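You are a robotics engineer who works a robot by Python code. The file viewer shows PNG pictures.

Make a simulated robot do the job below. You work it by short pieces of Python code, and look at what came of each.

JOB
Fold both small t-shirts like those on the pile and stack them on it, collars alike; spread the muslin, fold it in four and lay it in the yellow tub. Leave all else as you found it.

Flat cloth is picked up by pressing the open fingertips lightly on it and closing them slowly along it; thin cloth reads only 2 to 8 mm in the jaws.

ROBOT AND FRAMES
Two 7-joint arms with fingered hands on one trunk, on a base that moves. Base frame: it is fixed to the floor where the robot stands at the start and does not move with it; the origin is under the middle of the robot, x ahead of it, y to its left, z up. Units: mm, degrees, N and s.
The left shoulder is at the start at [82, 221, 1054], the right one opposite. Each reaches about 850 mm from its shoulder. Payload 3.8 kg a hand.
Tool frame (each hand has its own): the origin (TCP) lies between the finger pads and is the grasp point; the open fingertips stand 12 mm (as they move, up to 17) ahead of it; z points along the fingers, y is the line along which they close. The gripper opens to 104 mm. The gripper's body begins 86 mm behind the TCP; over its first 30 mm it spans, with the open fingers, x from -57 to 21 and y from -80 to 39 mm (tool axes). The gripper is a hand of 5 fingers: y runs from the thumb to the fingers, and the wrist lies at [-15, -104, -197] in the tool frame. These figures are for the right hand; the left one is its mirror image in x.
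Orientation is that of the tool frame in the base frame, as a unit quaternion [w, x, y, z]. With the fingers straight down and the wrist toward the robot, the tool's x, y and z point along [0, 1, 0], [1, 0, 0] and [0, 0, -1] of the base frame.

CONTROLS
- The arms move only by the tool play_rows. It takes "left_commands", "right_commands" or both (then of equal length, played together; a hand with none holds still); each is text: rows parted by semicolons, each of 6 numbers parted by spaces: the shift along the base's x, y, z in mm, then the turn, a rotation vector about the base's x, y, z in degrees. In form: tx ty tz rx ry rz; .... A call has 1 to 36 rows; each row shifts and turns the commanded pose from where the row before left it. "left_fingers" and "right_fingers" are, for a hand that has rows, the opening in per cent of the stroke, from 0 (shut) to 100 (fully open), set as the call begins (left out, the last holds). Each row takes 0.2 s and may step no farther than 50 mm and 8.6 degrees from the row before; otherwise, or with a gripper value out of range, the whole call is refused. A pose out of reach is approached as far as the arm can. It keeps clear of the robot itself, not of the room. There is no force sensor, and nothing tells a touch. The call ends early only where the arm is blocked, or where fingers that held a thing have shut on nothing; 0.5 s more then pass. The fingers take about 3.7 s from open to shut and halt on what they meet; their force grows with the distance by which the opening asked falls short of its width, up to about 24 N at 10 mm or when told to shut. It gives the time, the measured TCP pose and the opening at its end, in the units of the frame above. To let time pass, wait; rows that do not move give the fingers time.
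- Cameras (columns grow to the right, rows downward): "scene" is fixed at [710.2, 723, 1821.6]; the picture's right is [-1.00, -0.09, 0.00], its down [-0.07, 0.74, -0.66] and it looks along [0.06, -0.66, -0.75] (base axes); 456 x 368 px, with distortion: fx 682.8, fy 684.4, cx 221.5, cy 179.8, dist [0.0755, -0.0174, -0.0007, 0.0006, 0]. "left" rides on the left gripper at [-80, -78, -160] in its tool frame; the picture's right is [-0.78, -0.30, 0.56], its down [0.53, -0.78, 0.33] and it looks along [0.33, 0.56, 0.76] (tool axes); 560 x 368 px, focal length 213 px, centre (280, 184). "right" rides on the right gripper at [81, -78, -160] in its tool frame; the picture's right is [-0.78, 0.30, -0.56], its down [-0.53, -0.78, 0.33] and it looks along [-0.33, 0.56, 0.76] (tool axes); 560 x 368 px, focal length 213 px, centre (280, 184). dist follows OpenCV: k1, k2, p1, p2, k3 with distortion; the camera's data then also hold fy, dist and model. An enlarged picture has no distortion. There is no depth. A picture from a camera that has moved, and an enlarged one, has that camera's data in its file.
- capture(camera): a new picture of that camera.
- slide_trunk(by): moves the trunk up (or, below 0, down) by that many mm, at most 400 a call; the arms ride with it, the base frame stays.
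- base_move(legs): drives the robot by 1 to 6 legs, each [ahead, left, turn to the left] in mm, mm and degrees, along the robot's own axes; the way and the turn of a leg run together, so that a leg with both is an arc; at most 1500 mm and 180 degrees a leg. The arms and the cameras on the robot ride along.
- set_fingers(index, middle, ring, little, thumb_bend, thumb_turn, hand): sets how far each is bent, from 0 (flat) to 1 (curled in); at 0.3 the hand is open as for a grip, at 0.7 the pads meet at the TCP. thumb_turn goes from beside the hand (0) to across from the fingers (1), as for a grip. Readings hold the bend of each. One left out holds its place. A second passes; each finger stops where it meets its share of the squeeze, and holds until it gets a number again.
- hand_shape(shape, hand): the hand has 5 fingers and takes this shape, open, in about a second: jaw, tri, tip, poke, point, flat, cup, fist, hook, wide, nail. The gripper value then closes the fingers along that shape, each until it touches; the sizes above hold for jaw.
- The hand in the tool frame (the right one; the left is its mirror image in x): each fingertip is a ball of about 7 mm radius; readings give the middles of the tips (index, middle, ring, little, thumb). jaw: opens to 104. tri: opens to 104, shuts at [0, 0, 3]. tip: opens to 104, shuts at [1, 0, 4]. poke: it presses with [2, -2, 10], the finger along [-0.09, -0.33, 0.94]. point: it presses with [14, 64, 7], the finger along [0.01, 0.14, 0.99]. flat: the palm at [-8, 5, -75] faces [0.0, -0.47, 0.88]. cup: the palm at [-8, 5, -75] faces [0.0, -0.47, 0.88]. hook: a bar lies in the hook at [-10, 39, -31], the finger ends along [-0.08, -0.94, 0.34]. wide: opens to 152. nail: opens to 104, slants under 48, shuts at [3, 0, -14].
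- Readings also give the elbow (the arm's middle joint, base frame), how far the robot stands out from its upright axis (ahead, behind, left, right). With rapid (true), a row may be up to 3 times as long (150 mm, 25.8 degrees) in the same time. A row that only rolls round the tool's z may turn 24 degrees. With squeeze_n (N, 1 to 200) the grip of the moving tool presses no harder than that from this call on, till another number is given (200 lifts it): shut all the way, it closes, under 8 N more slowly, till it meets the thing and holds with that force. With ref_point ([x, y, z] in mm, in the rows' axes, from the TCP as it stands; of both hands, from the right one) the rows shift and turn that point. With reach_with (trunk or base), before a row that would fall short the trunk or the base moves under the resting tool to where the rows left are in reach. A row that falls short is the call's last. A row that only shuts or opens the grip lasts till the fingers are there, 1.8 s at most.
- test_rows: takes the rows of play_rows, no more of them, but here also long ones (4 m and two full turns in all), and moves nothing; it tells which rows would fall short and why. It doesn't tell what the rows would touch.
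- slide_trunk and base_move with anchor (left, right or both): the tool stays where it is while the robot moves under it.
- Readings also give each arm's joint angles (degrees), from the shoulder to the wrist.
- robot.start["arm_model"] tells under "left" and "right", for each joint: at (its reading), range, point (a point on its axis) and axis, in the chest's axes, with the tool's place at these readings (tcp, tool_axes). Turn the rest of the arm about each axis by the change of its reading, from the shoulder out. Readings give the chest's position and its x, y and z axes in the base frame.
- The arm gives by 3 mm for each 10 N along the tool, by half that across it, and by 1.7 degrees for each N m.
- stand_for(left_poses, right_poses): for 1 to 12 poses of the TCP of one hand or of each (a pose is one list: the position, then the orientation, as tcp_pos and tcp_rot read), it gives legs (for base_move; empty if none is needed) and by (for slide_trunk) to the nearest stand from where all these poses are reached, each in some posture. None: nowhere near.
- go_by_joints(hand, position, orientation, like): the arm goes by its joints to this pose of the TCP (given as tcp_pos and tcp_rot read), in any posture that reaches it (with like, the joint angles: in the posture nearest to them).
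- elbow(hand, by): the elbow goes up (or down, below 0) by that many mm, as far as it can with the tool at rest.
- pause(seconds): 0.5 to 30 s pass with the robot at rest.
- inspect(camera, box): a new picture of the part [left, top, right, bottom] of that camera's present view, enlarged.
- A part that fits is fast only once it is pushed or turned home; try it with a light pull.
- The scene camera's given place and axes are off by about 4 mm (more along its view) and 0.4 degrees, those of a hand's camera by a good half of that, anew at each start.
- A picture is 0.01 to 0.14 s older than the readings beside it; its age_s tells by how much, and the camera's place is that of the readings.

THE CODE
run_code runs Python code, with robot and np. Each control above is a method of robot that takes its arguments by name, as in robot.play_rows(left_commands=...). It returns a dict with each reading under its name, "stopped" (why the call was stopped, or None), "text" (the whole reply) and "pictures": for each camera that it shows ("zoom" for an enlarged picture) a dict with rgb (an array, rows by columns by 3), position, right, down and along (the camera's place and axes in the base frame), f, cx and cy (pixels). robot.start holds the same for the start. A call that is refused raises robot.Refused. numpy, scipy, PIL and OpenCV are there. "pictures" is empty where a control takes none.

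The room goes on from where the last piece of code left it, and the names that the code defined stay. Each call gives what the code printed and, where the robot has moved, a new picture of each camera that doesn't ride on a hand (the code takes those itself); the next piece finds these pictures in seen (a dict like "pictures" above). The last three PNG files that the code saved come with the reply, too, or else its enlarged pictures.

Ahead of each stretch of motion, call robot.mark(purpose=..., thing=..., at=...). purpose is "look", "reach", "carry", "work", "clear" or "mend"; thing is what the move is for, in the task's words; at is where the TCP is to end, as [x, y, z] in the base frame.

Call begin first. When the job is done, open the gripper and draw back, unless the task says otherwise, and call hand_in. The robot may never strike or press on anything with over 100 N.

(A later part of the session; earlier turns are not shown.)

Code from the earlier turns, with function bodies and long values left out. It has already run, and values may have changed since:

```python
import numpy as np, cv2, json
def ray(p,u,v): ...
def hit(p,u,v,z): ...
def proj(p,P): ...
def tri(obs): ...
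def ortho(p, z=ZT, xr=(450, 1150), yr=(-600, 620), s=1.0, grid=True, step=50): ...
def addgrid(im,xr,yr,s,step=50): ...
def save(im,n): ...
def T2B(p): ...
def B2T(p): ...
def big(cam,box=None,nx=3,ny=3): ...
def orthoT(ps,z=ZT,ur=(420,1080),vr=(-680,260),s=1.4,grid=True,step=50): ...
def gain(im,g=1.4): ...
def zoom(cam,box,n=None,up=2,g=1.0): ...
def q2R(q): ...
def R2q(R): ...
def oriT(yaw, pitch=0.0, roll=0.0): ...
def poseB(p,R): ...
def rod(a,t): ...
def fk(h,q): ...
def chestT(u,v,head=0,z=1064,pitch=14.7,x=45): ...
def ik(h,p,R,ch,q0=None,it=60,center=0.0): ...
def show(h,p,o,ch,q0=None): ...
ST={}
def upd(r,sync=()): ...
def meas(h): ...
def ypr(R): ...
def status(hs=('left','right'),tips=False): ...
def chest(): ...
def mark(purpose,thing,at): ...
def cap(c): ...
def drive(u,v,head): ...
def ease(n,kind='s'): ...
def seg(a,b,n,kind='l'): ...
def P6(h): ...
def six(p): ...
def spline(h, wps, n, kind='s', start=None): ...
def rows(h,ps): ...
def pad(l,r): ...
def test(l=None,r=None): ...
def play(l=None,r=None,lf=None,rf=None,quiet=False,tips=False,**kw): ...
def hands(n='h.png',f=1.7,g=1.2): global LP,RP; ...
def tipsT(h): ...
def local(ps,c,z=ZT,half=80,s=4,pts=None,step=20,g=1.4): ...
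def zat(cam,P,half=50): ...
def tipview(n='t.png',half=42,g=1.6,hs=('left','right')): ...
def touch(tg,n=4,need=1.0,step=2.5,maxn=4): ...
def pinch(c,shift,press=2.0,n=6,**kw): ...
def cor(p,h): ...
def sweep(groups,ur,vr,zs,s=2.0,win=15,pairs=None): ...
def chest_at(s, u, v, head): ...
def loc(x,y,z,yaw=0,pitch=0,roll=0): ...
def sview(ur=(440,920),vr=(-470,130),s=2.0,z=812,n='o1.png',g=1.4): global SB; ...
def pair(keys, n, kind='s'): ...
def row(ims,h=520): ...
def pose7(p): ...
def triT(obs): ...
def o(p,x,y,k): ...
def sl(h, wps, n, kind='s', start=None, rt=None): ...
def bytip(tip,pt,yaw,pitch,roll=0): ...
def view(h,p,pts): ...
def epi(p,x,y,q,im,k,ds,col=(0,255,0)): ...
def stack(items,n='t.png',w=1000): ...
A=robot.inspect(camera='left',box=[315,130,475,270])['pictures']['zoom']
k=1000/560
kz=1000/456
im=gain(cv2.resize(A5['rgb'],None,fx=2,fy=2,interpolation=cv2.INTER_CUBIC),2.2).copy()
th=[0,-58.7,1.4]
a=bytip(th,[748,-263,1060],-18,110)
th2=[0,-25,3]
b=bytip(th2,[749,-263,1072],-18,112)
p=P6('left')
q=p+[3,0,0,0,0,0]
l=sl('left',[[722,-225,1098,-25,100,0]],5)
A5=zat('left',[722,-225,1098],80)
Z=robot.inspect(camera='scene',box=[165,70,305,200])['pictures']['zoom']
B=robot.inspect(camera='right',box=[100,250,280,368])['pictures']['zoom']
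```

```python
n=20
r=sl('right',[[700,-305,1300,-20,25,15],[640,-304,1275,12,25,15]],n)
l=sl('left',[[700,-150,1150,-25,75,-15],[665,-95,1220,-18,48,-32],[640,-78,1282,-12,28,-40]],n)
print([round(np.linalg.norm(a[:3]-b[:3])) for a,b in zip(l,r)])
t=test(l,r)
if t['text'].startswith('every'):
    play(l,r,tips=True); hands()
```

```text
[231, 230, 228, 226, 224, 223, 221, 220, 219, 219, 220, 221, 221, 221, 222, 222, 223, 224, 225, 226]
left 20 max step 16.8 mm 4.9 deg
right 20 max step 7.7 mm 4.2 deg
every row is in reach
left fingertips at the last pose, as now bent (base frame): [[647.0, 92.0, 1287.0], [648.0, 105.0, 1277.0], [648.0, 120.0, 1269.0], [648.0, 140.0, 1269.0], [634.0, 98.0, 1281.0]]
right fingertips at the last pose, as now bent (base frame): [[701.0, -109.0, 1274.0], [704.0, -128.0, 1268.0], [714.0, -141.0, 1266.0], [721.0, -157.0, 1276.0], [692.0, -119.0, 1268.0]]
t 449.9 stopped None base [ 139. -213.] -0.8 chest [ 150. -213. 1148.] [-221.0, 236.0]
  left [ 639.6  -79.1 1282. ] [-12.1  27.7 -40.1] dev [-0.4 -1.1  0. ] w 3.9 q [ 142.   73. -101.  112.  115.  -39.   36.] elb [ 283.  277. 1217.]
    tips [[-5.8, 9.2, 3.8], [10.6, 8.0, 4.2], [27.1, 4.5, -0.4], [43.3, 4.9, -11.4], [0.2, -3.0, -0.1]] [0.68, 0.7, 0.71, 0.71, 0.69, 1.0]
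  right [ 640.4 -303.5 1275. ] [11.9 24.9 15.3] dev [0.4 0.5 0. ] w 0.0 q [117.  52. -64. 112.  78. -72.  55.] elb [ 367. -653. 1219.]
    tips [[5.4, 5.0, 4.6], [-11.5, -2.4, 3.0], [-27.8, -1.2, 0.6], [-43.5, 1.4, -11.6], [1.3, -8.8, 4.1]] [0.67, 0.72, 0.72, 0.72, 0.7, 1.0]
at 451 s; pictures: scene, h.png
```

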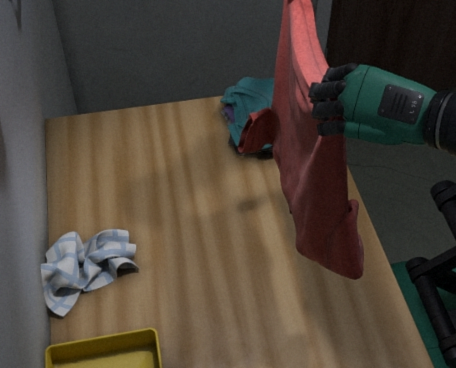

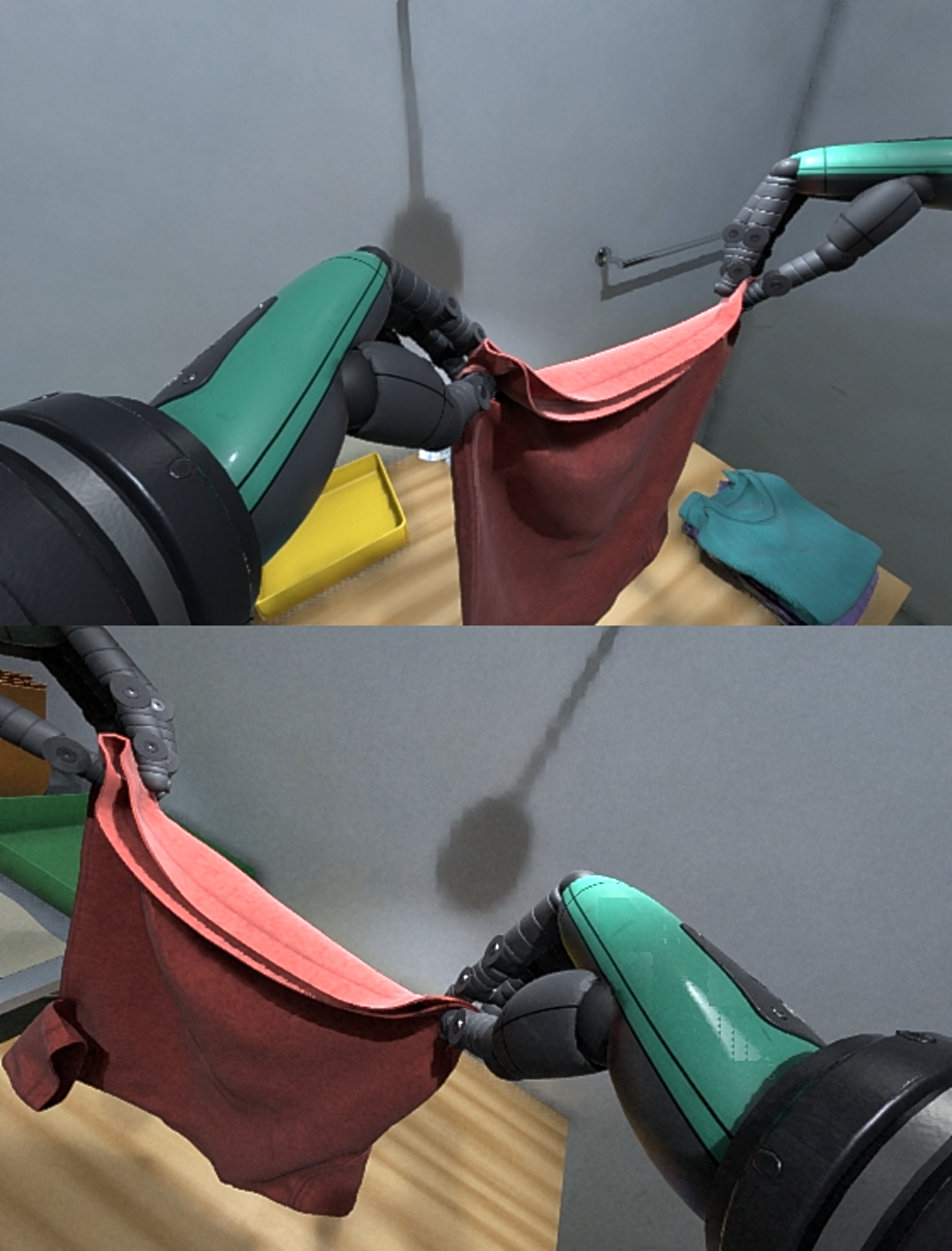

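```python
B=robot.inspect(camera='right',box=[105,270,235,360])['pictures']['zoom']; Z=robot.inspect(camera='scene',box=[225,70,385,290])['pictures']['zoom']
stack([(B,2.6),(Z,2.4)],'t.png',1000)
```

```text
at 451 s; pictures: t.png
```

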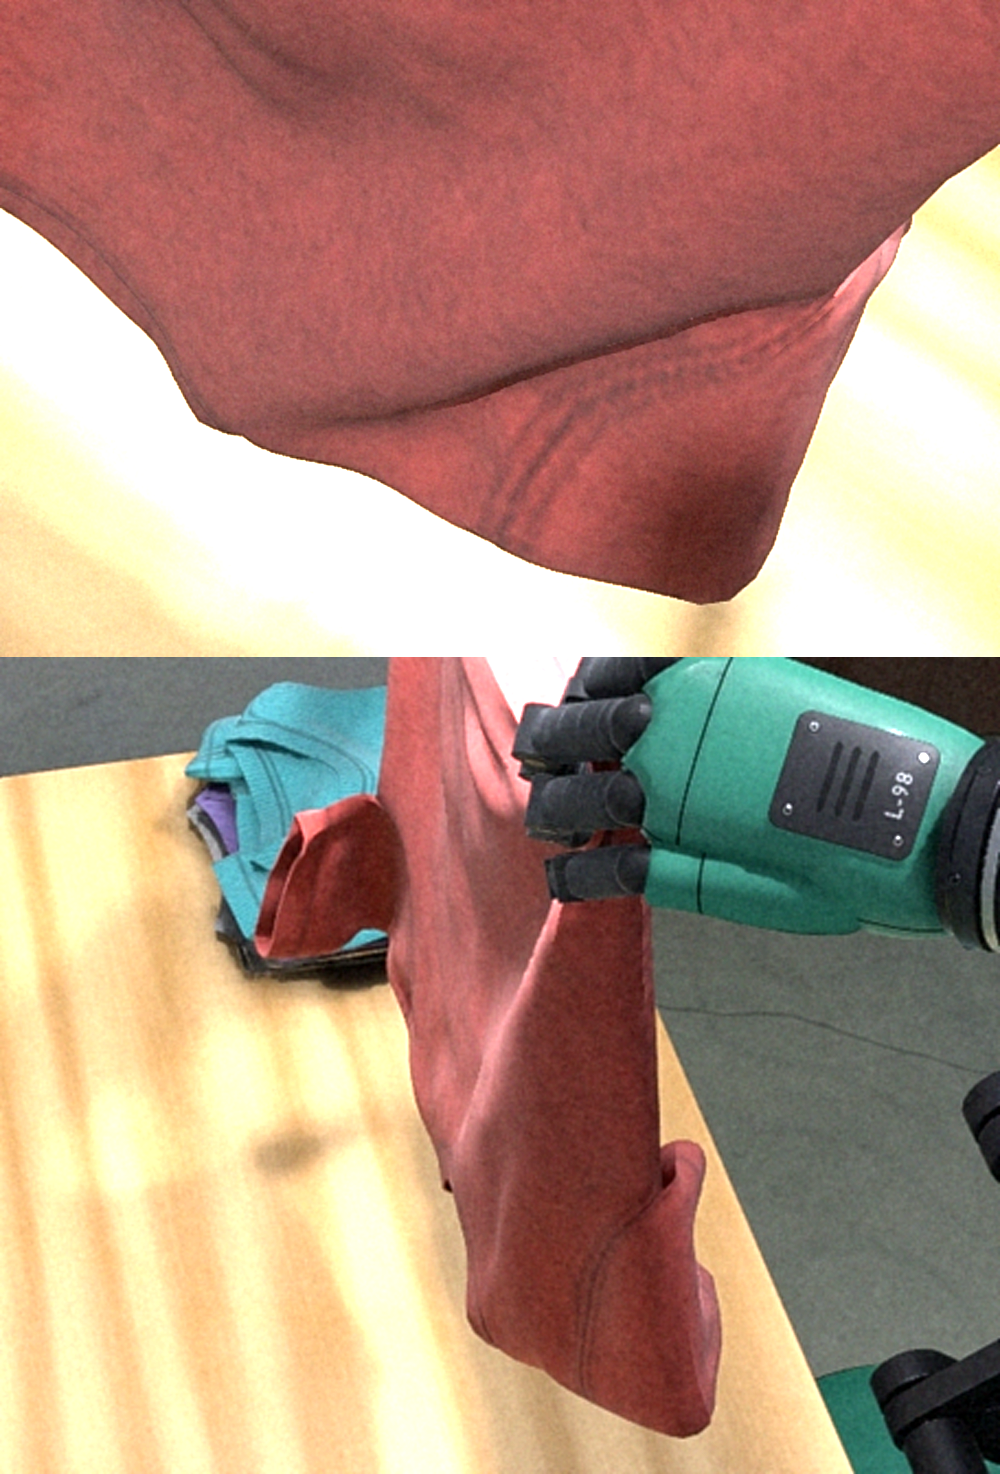

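```python
l=sl('left',[[640,-69,1282,-12,24,-40]],3); r=sl('right',[[640,-312,1275,12,22,15]],3)
play(l,r,tips=True); hands()
Z=robot.inspect(camera='scene',box=[225,70,385,290])['pictures']['zoom']; stack([(Z,2.4)],'t.png',900)
ch=chest()
for du in(0,40,80):
  for z in(1275,1050,900):
    show('left',[640-du,-69,z+7],(-12,15,-35),ch,ST['left_joint angles']); show('right',[640-du,-312,z],(12,15,10),ch,ST['right_joint angles'])
```

```text
t 452.5 stopped None base [ 139. -213.] -0.8 chest [ 150. -213. 1148.] [-221.0, 236.0]
  left [ 639.1  -70.  1282.2] [-12.2  24.1 -40.2] dev [-0.9 -1.   0.2] w 3.9 q [ 142.   72. -100.  110.  118.  -43.   35.] elb [ 285.  275. 1220.]
    tips [[-5.8, 9.2, 3.8], [10.6, 8.0, 4.2], [27.1, 4.5, -0.4], [43.3, 4.9, -11.4], [0.2, -3.0, -0.1]] [0.68, 0.7, 0.71, 0.71, 0.69, 1.0]
  right [ 640.3 -311.5 1275.3] [11.9 21.8 15. ] dev [0.3 0.5 0.3] w 0.0 q [118.  52. -64. 110.  81. -74.  53.] elb [ 369. -651. 1221.]
    tips [[5.4, 5.0, 4.6], [-11.5, -2.4, 3.0], [-27.8, -1.2, 0.6], [-43.5, 1.4, -11.6], [1.3, -8.8, 4.1]] [0.67, 0.72, 0.72, 0.72, 0.7, 1.0]
left [640, -69, 1282] (-12, 15, -35) err 0 marg 41 [127.  66. -79. 103. 110. -61.  42.] [ 322.  260. 1217.]
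right [640, -312, 1275] (12, 15, 10) err 0 marg 35 [125.  47. -71. 103.  86. -80.  50.] [ 374. -633. 1250.]
left [640, -69, 1057] (-12, 15, -35) err 0 marg 20 [112.  81. -98. 124.  94. -32.  40.] [ 273.  289. 1157.]
right [640, -312, 1050] (12, 15, 10) err 0 marg 16 [ 99.  60. -78. 128.  58. -63.  64.] [ 351. -677. 1149.]
left [640, -69, 907] (-12, 15, -35) err 0 marg 24 [  92.   78. -104.  120.   71.  -12.   47.] [ 287.  285. 1126.]
right [640, -312, 900] (12, 15, 10) err 0 marg 17 [ 80.  61. -86. 127.  31. -52.  74.] [ 343. -677. 1091.]
left [600, -69, 1282] (-12, 15, -35) err 0 marg 33 [127.  71. -76. 111. 110. -63.  46.] [ 302.  272. 1209.]
right [600, -312, 1275] (12, 15, 10) err 0 marg 33 [127.  51. -70. 110.  88. -82.  54.] [ 359. -646. 1252.]
left [600, -69, 1057] (-12, 15, -35) err 0 marg 12 [113.  87. -98. 132.  91. -33.  44.] [ 240.  297. 1149.]
right [600, -312, 1050] (12, 15, 10) err 0 marg 8 [ 99.  64. -77. 136.  58. -65.  68.] [ 333. -689. 1151.]
left [600, -69, 907] (-12, 15, -35) err 0 marg 16 [  91.   84. -104.  128.   59.  -13.   57.] [ 256.  294. 1128.]
right [600, -312, 900] (12, 15, 10) err 0 marg 9 [ 79.  65. -87. 135.  27. -55.  78.] [ 325. -688. 1093.]
left [560, -69, 1282] (-12, 15, -35) err 0 marg 26 [128.  75. -72. 118. 111. -65.  50.] [ 281.  281. 1200.]
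right [560, -312, 1275] (12, 15, 10) err 0 marg 27 [130.  53. -68. 117.  91. -85.  58.] [ 344. -656. 1254.]
left [560, -69, 1057] (-12, 15, -35) err 0 marg 4 [114.  95. -97. 140.  90. -35.  45.] [ 204.  300. 1140.]
right [560, -312, 1050] (12, 15, 10) err 0 marg 0 [100.  68. -76. 144.  59. -68.  72.] [ 316. -698. 1154.]
left [560, -69, 907] (-12, 15, -35) err 0 marg 8 [  89.   90. -105.  136.   50.  -13.   63.] [ 222.  299. 1131.]
right [560, -312, 900] (12, 15, 10) err 0 marg 1 [ 77.  68. -88. 143.  22. -58.  81.] [ 308. -698. 1094.]
at 453 s; pictures: scene, h.png, t.png
```

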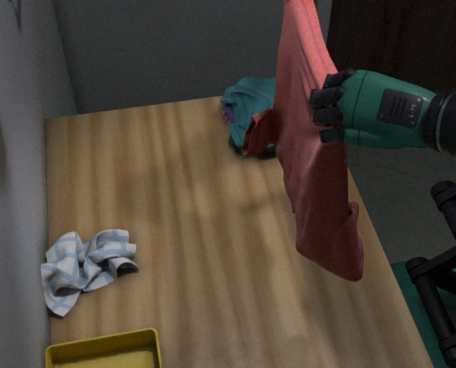

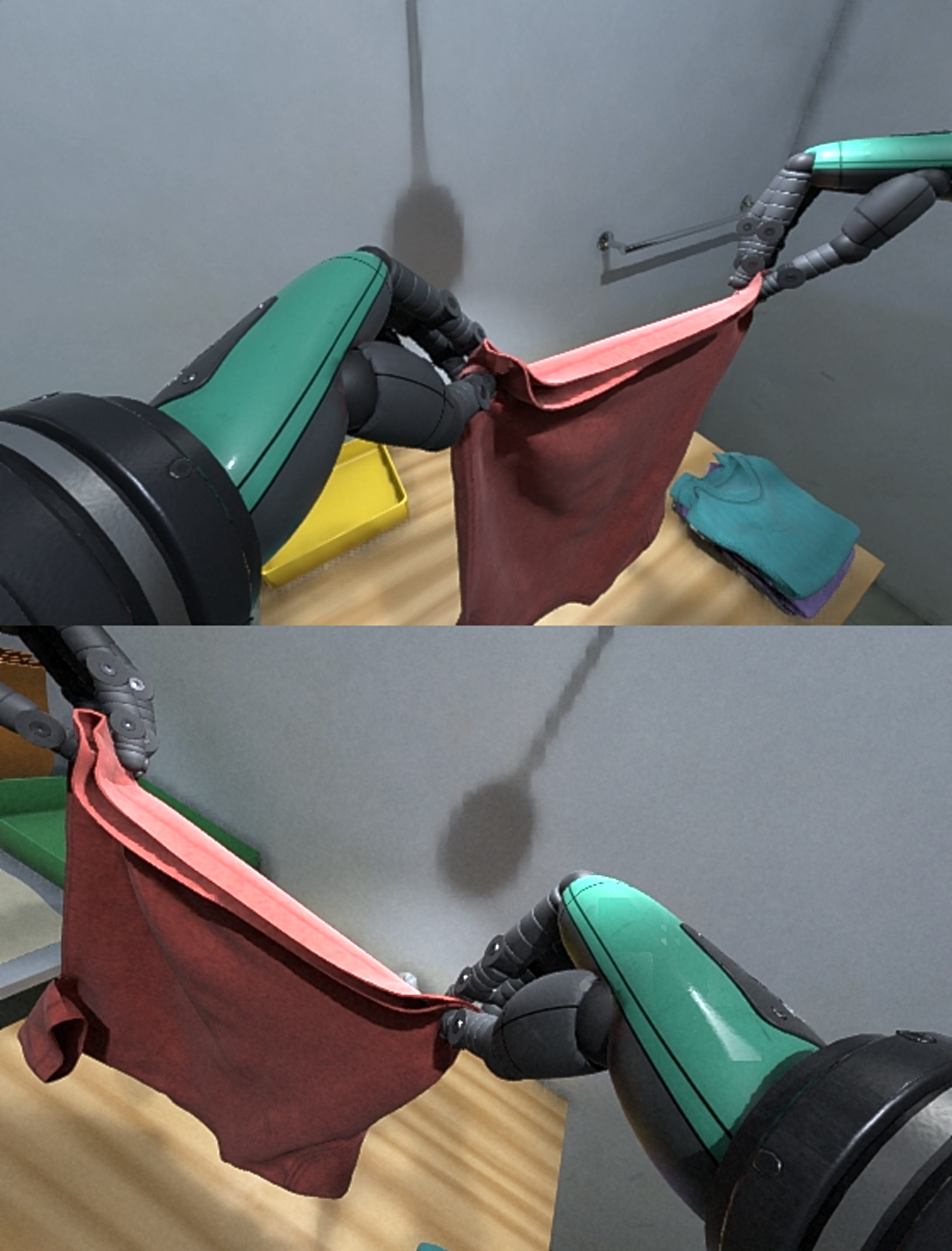

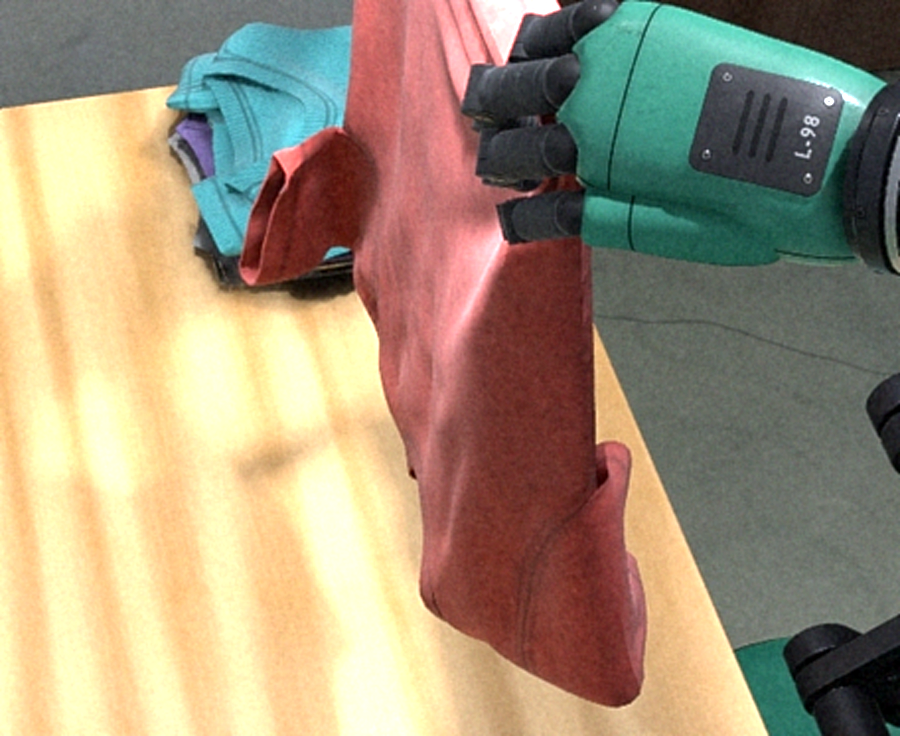

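```python
mark('work','red t-shirt: spread it face down over the front edge',[865,-70,835])
upd(robot.base_move(legs=[drive(-65,-200,0)]),('left','right')); status()
l=sl('left',[[402,-110,1230,-12,20,-38],[398,-132,1062,-12,15,-35]],12); r=sl('right',[[402,-353,1223,12,19,13],[398,-375,1055,12,15,10]],12)
print([round(np.linalg.norm(a[:3]-b[:3])) for a,b in zip(l,r)])
t=test(l,r)
if t['text'].startswith('every'):
    play(l,r); hands()
```

```text
t 455.6 stopped None base [ -67. -200.] 0.2 chest [ -53. -200. 1148.] [-221.0, 235.0]
  left [ 434.4  -48.1 1281.3] [-11.3  24.1 -40.2] dev [0. 0. 0.] w 3.9 q [ 142.   72. -100.  110.  118.  -43.   35.] elb [  73.  291. 1219.]
  right [ 439.2 -289.5 1274.3] [12.9 21.8 15.1] dev [0. 0. 0.] w 0.0 q [118.  52. -64. 110.  81. -74.  53.] elb [ 172. -634. 1221.]
[242, 242, 242, 242, 243, 243, 243, 243, 243, 243, 243, 243]
left 12 max step 25.4 mm 1.3 deg
right 12 max step 25.7 mm 1.0 deg
every row is in reach
left fingertips at the last pose, as now bent (base frame): [[427.0, -26.0, 1065.0], [427.0, -12.0, 1056.0], [424.0, 4.0, 1049.0], [423.0, 24.0, 1050.0], [415.0, -19.0, 1062.0]]
right fingertips at the last pose, as now bent (base frame): [[486.0, -245.0, 1053.0], [488.0, -264.0, 1049.0], [497.0, -277.0, 1049.0], [506.0, -292.0, 1060.0], [476.0, -254.0, 1049.0]]
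t 459.1 stopped None base [ -67. -200.] 0.2 chest [ -53. -199. 1148.] [-221.0, 235.0]
  left [ 397.1 -132.1 1062.7] [-12.   15.3 -35.1] dev [-0.9 -0.1  0.7] w 3.9 q [ 132.   71. -117.  133.   70.  -29.   75.] elb [  95.  288. 1198.]
  right [ 396.8 -374.8 1055.5] [12.1 15.1  9.9] dev [-1.2  0.2  0.5] w 0.0 q [ 94.  82. -70. 137.  68. -58.  53.] elb [  57. -705. 1147.]
at 460 s; pictures: scene, h.png
```

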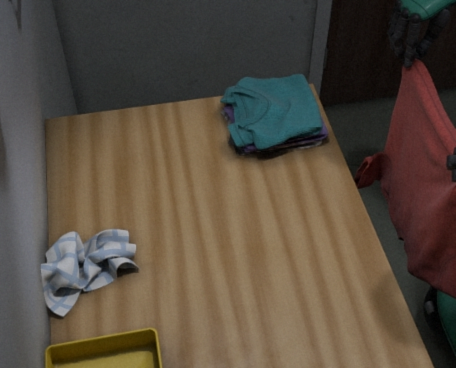

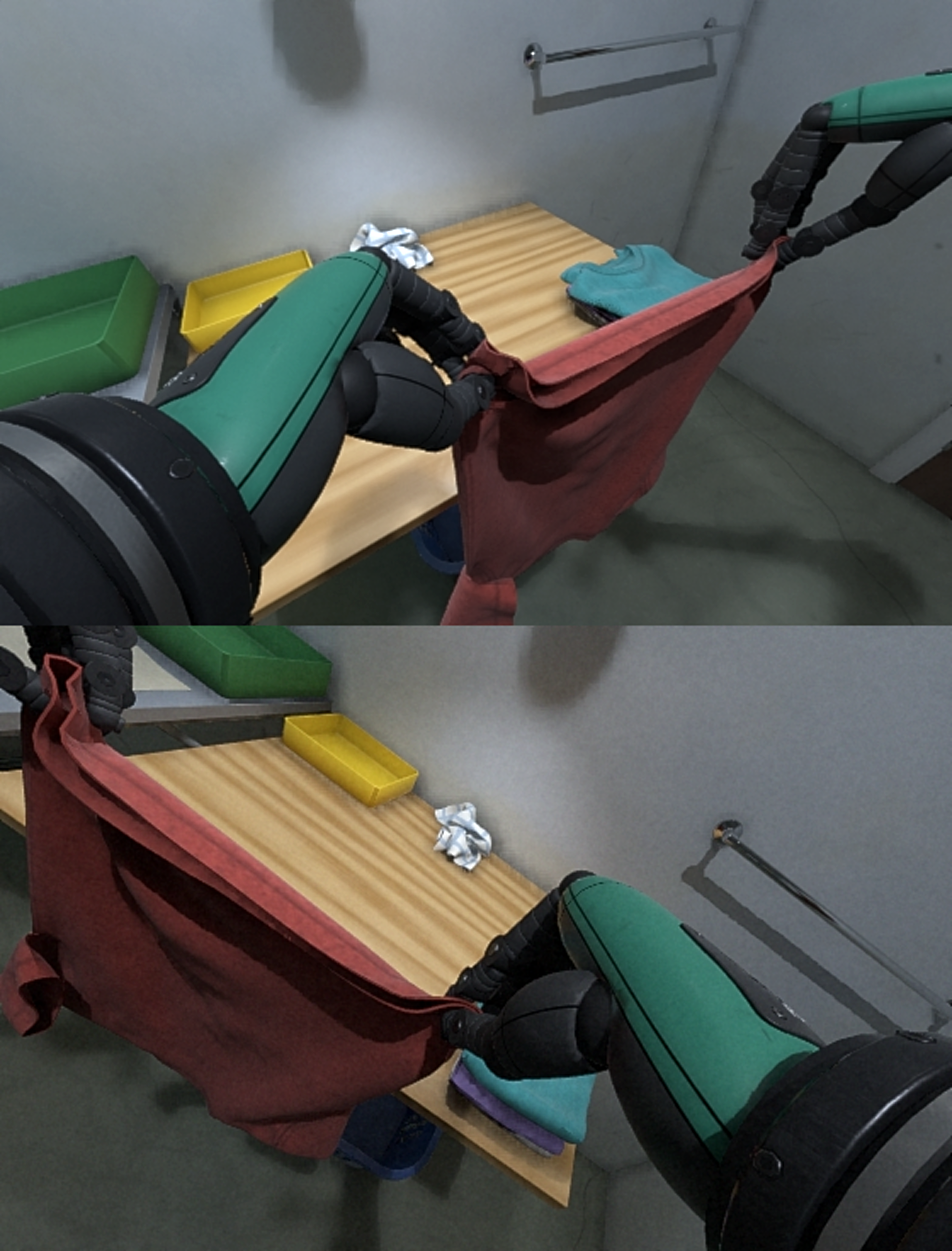

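```python
Z=robot.inspect(camera='scene',box=[330,125,420,215])['pictures']['zoom']; stack([(Z,2.6)],'t.png',912)
for v in(-350,-380,-410):
    print(v,[ (proj(Z,T2B([462,v,z]))[0]*2).round() for z in(805,780)])
```

```text
-350 [array([258., 418.]), array([244., 486.])]
-380 [array([221., 328.]), array([207., 396.])]
-410 [array([185., 240.]), array([172., 309.])]
at 460 s; pictures: t.png
```

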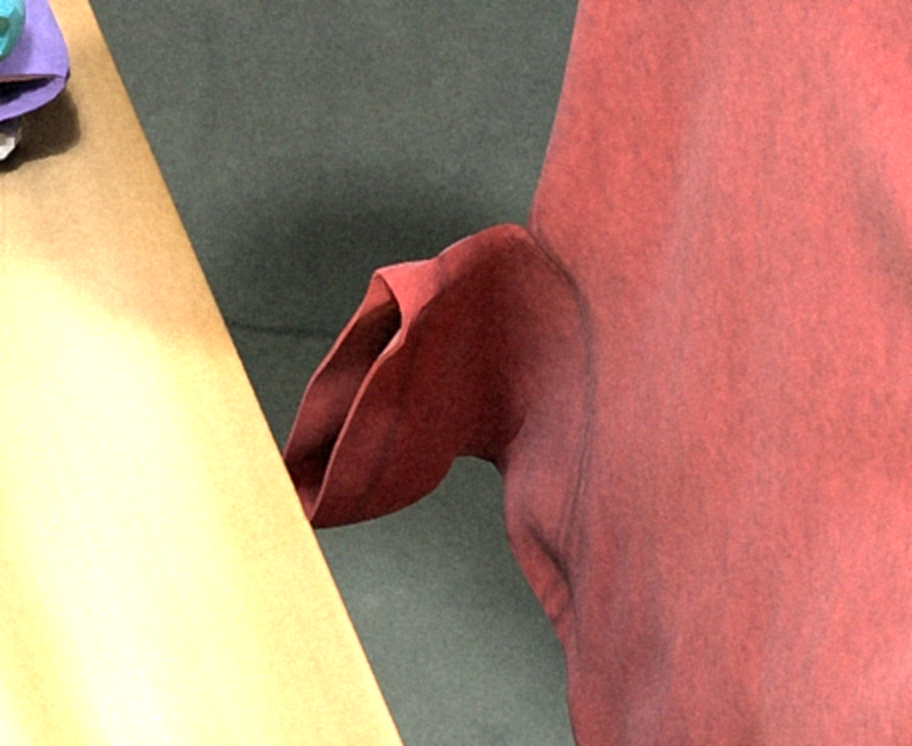

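```python
W=[(414,-252,1062),(424,-222,1068),(440,-185,1070),(455,-170,1068)]
l=spline('left',[[u,v+121.5,z+7,-12,15,-35] for u,v,z in W],10); r=spline('right',[[u,v-121.5,z,12,15,10] for u,v,z in W],10)
t=test(l,r)
if t['text'].startswith('every'):
    play(l,r); hands(); Z=robot.inspect(camera='scene',box=[320,125,456,300])['pictures']['zoom']; stack([(Z,2.6)],'t.png',912)
```

```text
left 10 max step 15.5 mm 0.0 deg
right 10 max step 15.5 mm 0.0 deg
every row is in reach
left fingertips at the last pose, as now bent (base frame): [[459.0, 70.0, 1078.0], [459.0, 84.0, 1069.0], [456.0, 99.0, 1062.0], [455.0, 119.0, 1063.0], [447.0, 77.0, 1075.0]]
right fingertips at the last pose, as now bent (base frame): [[518.0, -149.0, 1066.0], [520.0, -168.0, 1062.0], [529.0, -181.0, 1062.0], [538.0, -196.0, 1073.0], [508.0, -159.0, 1062.0]]
t 462.2 stopped None base [ -67. -200.] 0.2 chest [ -53. -199. 1148.] [-221.0, 235.0]
  left [ 454.1  -48.6 1075.7] [-11.9  15.2 -35.2] dev [-0.9 -0.1  0.7] w 3.9 q [ 131.   75. -117.  118.  103.  -29.   35.] elb [  76.  298. 1185.]
  right [ 453.8 -291.1 1068.3] [12.  15.1 10.1] dev [-1.2  0.4  0.3] w 0.0 q [ 99.  58. -75. 124.  60. -65.  62.] elb [ 164. -653. 1152.]
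at 464 s; pictures: scene, h.png, t.png
```

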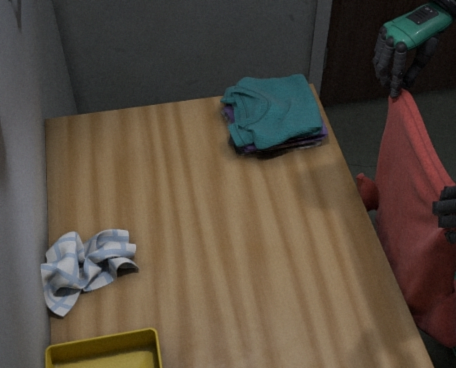

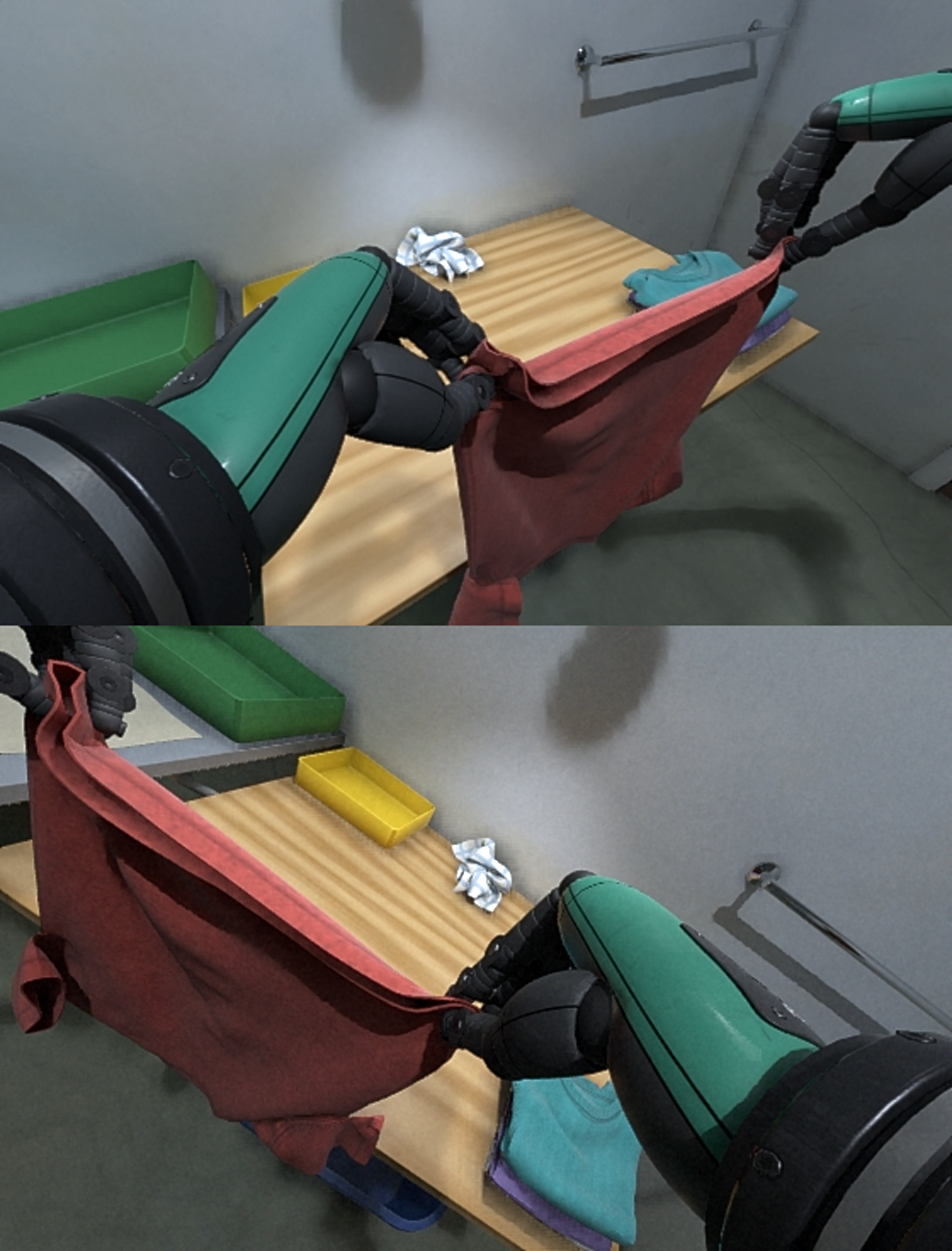

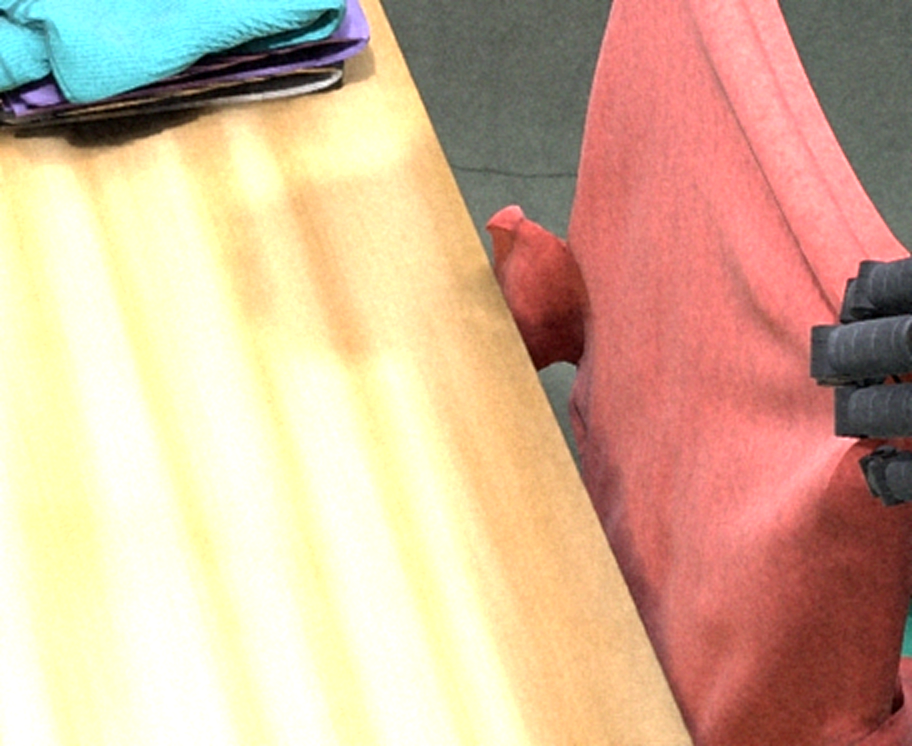

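```python
W=[(500,-155,1064),(575,-152,1042),(652,-165,990)]
l=spline('left',[[u,v+121.5,z+7,-12,15,-35] for u,v,z in W],11); r=spline('right',[[u,v-121.5,z,12,15,10] for u,v,z in W],11)
t=test(l,r)
if t['text'].startswith('every'):
    play(l,r); hands(); Z=robot.inspect(camera='scene',box=[280,125,456,330])['pictures']['zoom']; stack([(Z,2.2)],'t.png',912)
```

```text
left 11 max step 24.9 mm 0.0 deg
right 11 max step 24.9 mm 0.0 deg
every row is in reach
left fingertips at the last pose, as now bent (base frame): [[647.0, 129.0, 1000.0], [648.0, 144.0, 990.0], [644.0, 158.0, 984.0], [644.0, 178.0, 985.0], [635.0, 135.0, 997.0]]
right fingertips at the last pose, as now bent (base frame): [[706.0, -90.0, 988.0], [708.0, -110.0, 984.0], [718.0, -123.0, 984.0], [726.0, -138.0, 995.0], [696.0, -100.0, 984.0]]
t 466.9 stopped None base [ -67. -200.] 0.2 chest [ -53. -199. 1148.] [-221.0, 235.0]
  left [650.7 -43.4 997.5] [-11.7  15.  -35.3] dev [-1.3  0.1  0.5] w 3.6 q [100.  42. -98.  63. 134. -32.  -8.] elb [ 223.  196. 1146.]
  right [ 651.1 -287.   990.5] [12.2 15.   9.8] dev [-0.9 -0.5  0.5] w 0.0 q [ 92.  33. -79.  74.  63. -46.  38.] elb [ 246. -555. 1121.]
at 468 s; pictures: scene, h.png, t.png
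```

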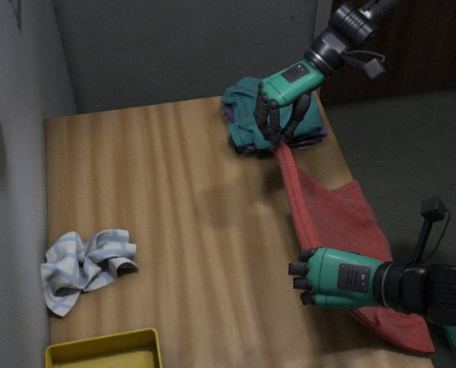

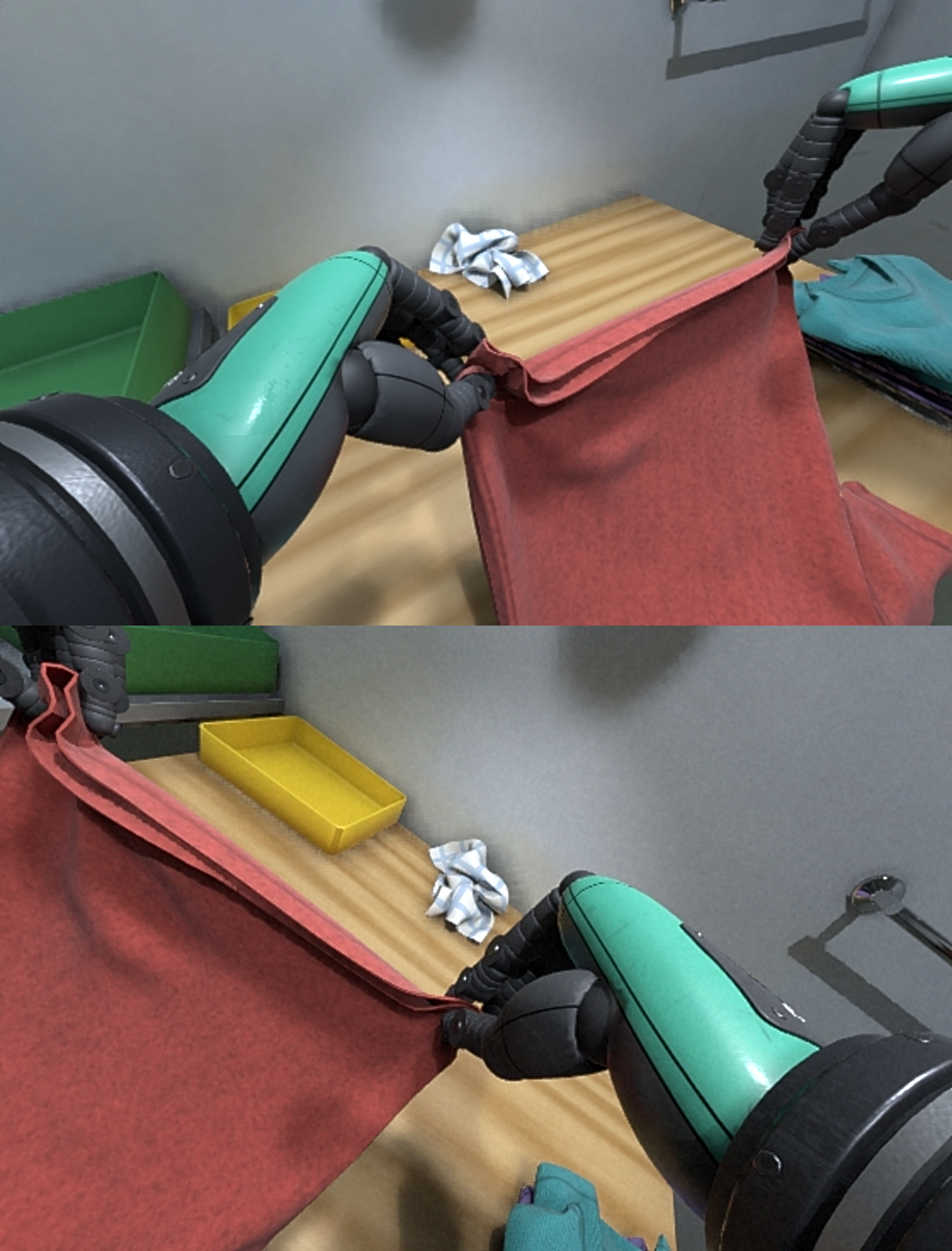

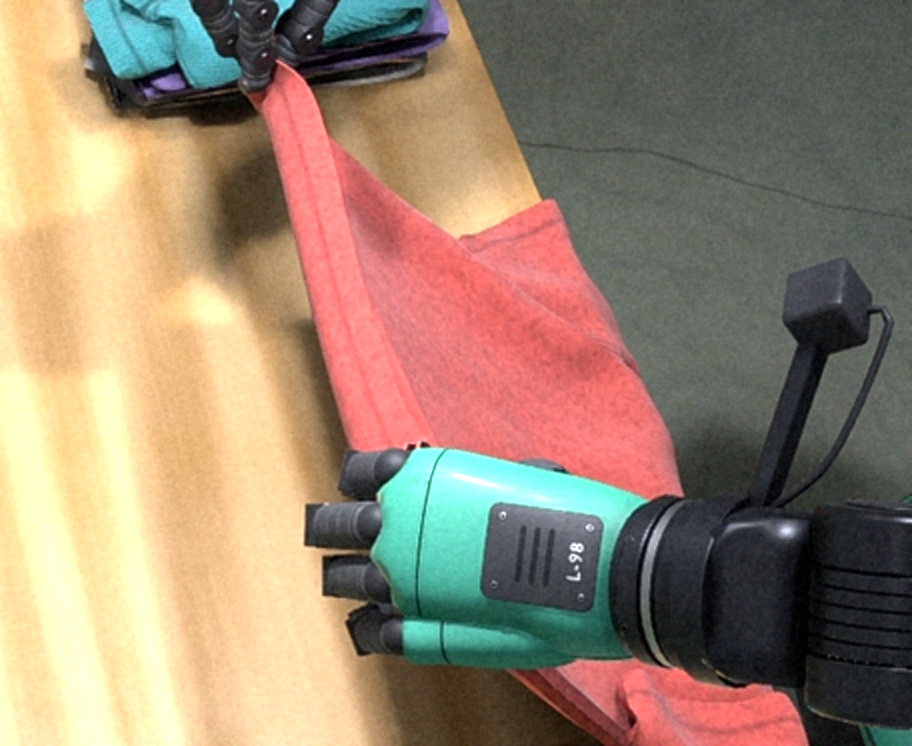

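```python
upd(robot.base_move(legs=[drive(199,-191,0)],anchor='both'),('left','right')); status()
W=[(735,-176,912,8,-30),(800,-186,862,-5,-22),(842,-190,840,-15,-16)]
l=spline('left',[[u,v+121.5,z+8,-12,p,ro] for u,v,z,p,ro in W],13); r=spline('right',[[u,v-121.5,z,12,p,-ro/4] for u,v,z,p,ro in W],13)
print([round(np.linalg.norm(a[:3]-b[:3])) for a,b in zip(l,r)])
t=test(l,r)
p=l[-1]; R=oriT(*p[3:]); print([ (p[:3]+R@np.array(x)).round() for x in([43,5,-11],[43,30,-30],[45,42,-60],[58,42,-80],[-6,42,-60])])
```

```text
t 473.7 stopped None base [ 202. -188.] 0.2 chest [ 217. -192. 1149.] [-222.0, 234.0]
  left [654.3 -42.3 997.5] [-11.8  15.  -34.8] dev [0. 0. 0.] w 3.6 q [ 134.   88. -131.  134.   82.  -24.   44.] elb [ 291.  321. 1146.]
  right [ 655.8 -285.3  989.9] [12.  14.8 10.3] dev [0. 0. 0.] w 0.0 q [ 88.  67. -78. 140.  45. -63.  72.] elb [ 395. -670. 1124.]
[243, 243, 243, 243, 243, 243, 243, 242, 242, 243, 243, 243, 243]
left 13 max step 25.0 mm 4.8 deg
right 13 max step 23.7 mm 4.0 deg
every row is in reach
left fingertips at the last pose, as now bent (base frame): [[837.0, 157.0, 844.0], [834.0, 174.0, 839.0], [829.0, 189.0, 840.0], [830.0, 208.0, 847.0], [826.0, 163.0, 849.0]]
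right fingertips at the last pose, as now bent (base frame): [[895.0, -63.0, 835.0], [897.0, -82.0, 838.0], [906.0, -96.0, 838.0], [919.0, -107.0, 849.0], [885.0, -73.0, 839.0]]
[array([856., -26., 845.]), array([885., -27., 857.]), array([906., -21., 881.]), array([913.,  -4., 896.]), array([899., -70., 894.])]
at 474 s; pictures: scene
```

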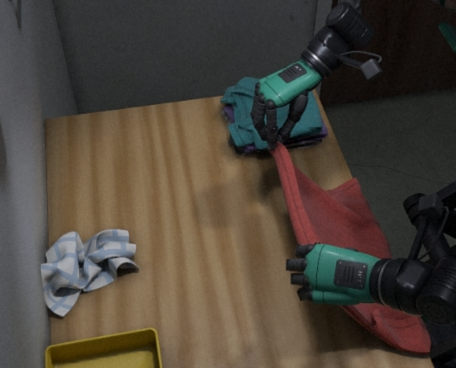

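```python
W=[(730,-176,915,8,-30,-15),(790,-185,866,-2,-20,-22),(820,-188,836,-10,-10,-26)]
l=spline('left',[[u,v+121.5,z+8,y,p,ro] for u,v,z,p,ro,y in W],13); r=spline('right',[[u,v-121.5,z,12,p*1.5,-ro/4] for u,v,z,p,ro,y in W],13)
t=test(l,r)
if t['text'].startswith('every'):
    play(l,r,tips=True); hands(); sview((420,920),(-460,80),1.9,810)
```

```text
left 13 max step 25.6 mm 5.3 deg
right 13 max step 24.7 mm 5.3 deg
every row is in reach
left fingertips at the last pose, as now bent (base frame): [[814.0, 152.0, 840.0], [815.0, 169.0, 837.0], [814.0, 185.0, 839.0], [820.0, 202.0, 848.0], [804.0, 160.0, 845.0]]
right fingertips at the last pose, as now bent (base frame): [[873.0, -67.0, 830.0], [875.0, -87.0, 834.0], [884.0, -100.0, 834.0], [897.0, -111.0, 846.0], [863.0, -77.0, 835.0]]
t 477.7 stopped None base [ 202. -188.] 0.2 chest [ 216. -192. 1149.] [-222.0, 234.0]
  left [819.1 -65.4 843.6] [-25.8  -9.8  -9.8] dev [-0.9  1.1 -0.4] w 3.6 q [ 105.   34. -116.   74.  106.  -41.   13.] elb [ 512.  171. 1159.]
    tips [[-5.8, 9.2, 3.8], [11.7, 7.6, 4.3], [27.1, 4.5, -0.4], [43.3, 4.9, -11.4], [0.2, -3.0, -0.1]] [0.69, 0.7, 0.71, 0.71, 0.69, 1.0]
  right [ 819.5 -308.7  836.1] [ 11.9 -14.9   2.4] dev [-0.5  0.8  0.1] w 0.0 q [ 87.  32. -87.  74.  71. -64.  34.] elb [ 514. -541. 1092.]
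    tips [[5.4, 5.0, 4.6], [-10.3, -2.0, 2.8], [-27.8, -1.2, 0.6], [-43.5, 1.4, -11.6], [1.3, -8.8, 4.1]] [0.67, 0.72, 0.72, 0.72, 0.7, 1.0]
at 481 s; pictures: scene, h.png, o1.png
```

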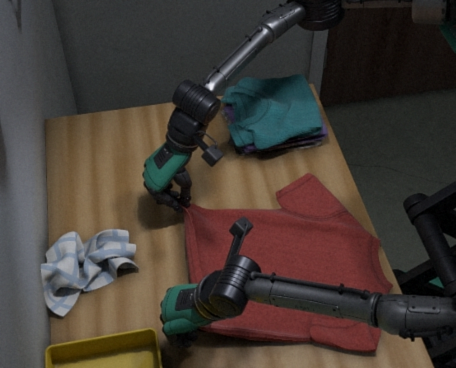

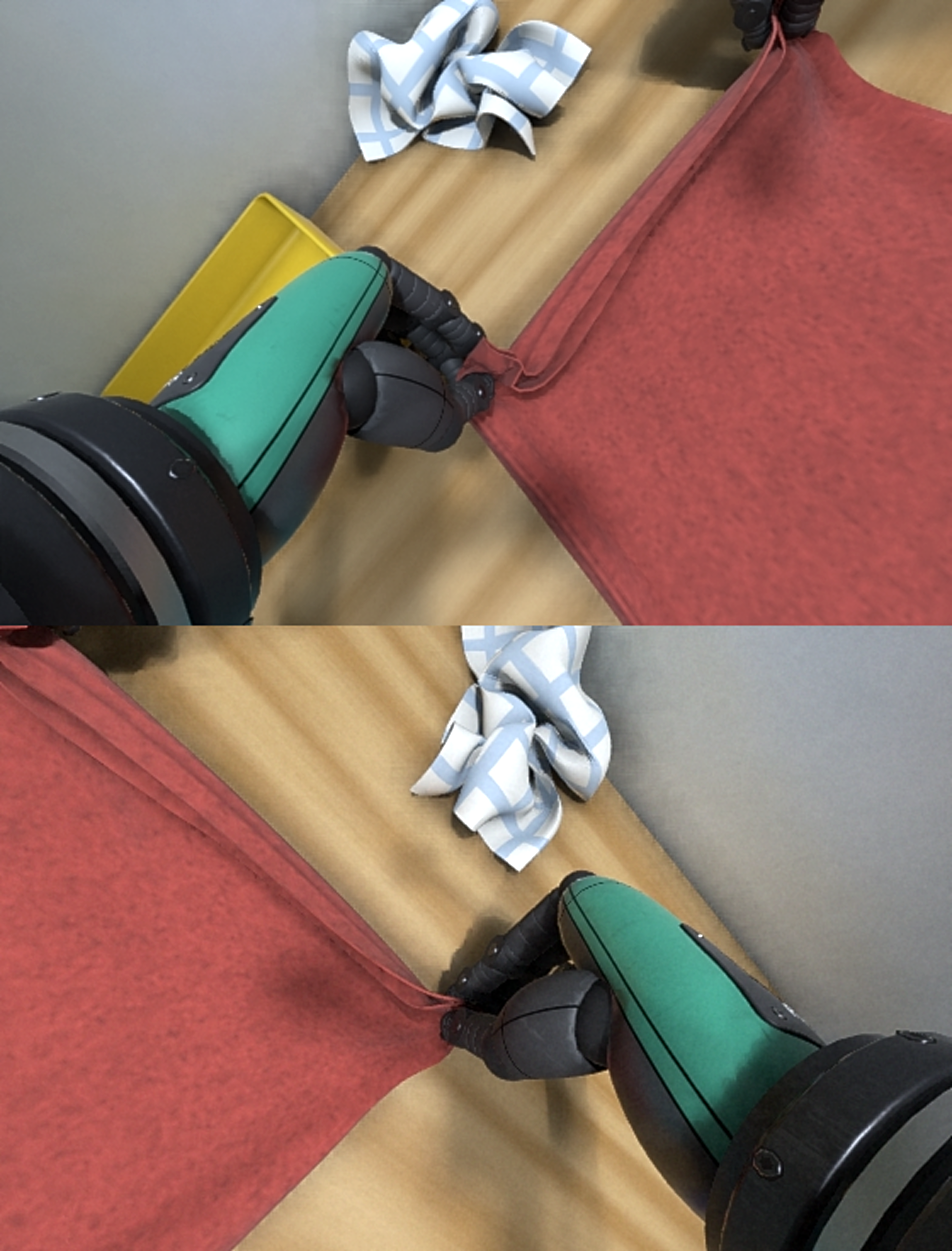

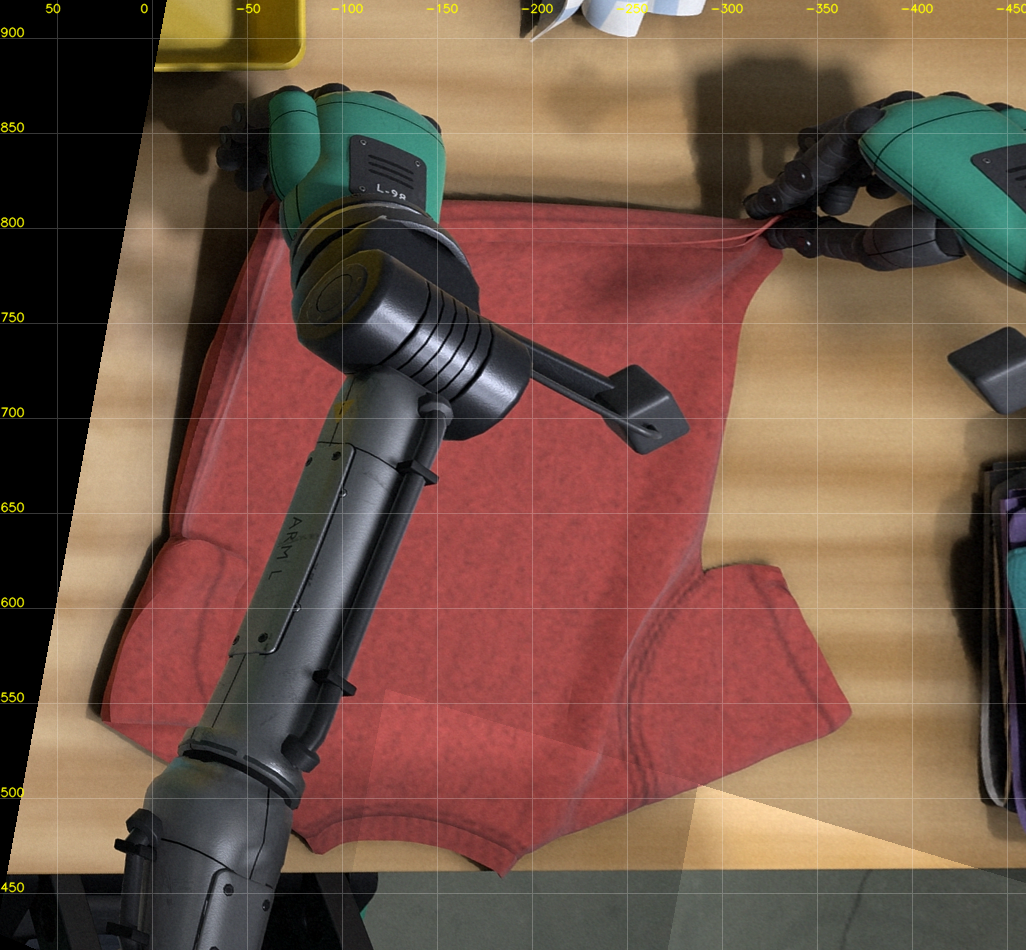

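```python
l=spline('left',[[824,-47,836,-32,-10,-8]],5); r=spline('right',[[842,-289,824,12,-20,2]],5)
play(l,r,quiet=True)
mark('clear','red t-shirt: let go of the hem',[800,-110,870])
l=[l[-1]]*2+spline('left',[[815,-47,850,-34,-8,-6],[790,-85,880,-40,-8,-2]],6); r=[r[-1]]*2+spline('right',[[834,-289,840,14,-16,2],[800,-275,872,25,-10,2]],6)
t=test(l,r)
if t['text'].startswith('every'):
    play(l,r,lf=20,rf=20,tips=True); hands(); sview((420,920),(-460,80),1.9,810)
```

```text
left 8 max step 15.0 mm 2.2 deg
right 8 max step 13.6 mm 3.5 deg
every row is in reach
left fingertips at the last pose, as now bent (base frame): [[788.0, 124.0, 875.0], [794.0, 141.0, 875.0], [797.0, 156.0, 879.0], [806.0, 170.0, 890.0], [780.0, 135.0, 881.0]]
right fingertips at the last pose, as now bent (base frame): [[843.0, -39.0, 867.0], [849.0, -56.0, 869.0], [862.0, -69.0, 871.0], [876.0, -77.0, 882.0], [836.0, -51.0, 870.0]]
t 485.8 stopped None base [ 202. -188.] 0.2 chest [ 216. -191. 1149.] [-222.0, 234.0]
  left [789.3 -84.4 880.2] [-39.9  -8.2  -1.9] dev [-0.7  0.6  0.2] w 22.4 q [ 112.   36. -118.   86.  102.  -43.    6.] elb [ 502.  181. 1188.]
    tips [[-5.7, 16.0, 3.3], [10.9, 17.6, 3.2], [28.2, 17.5, 0.6], [41.7, 19.3, -12.1], [-0.2, -18.8, 3.1]] [0.62, 0.62, 0.62, 0.62, 0.62, 1.0]
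  right [ 799.4 -275.2  872. ] [ 25.1 -10.    1.9] dev [-0.6 -0.2  0. ] w 20.7 q [ 89.  34. -86.  84.  72. -62.  28.] elb [ 511. -553. 1103.]
    tips [[6.0, 17.7, 3.7], [-10.8, 17.1, 3.7], [-26.6, 17.1, 0.0], [-42.4, 19.4, -12.5], [-1.6, -18.7, 3.0]] [0.62, 0.62, 0.62, 0.62, 0.62, 1.0]
at 486 s; pictures: scene, h.png, o1.png
```

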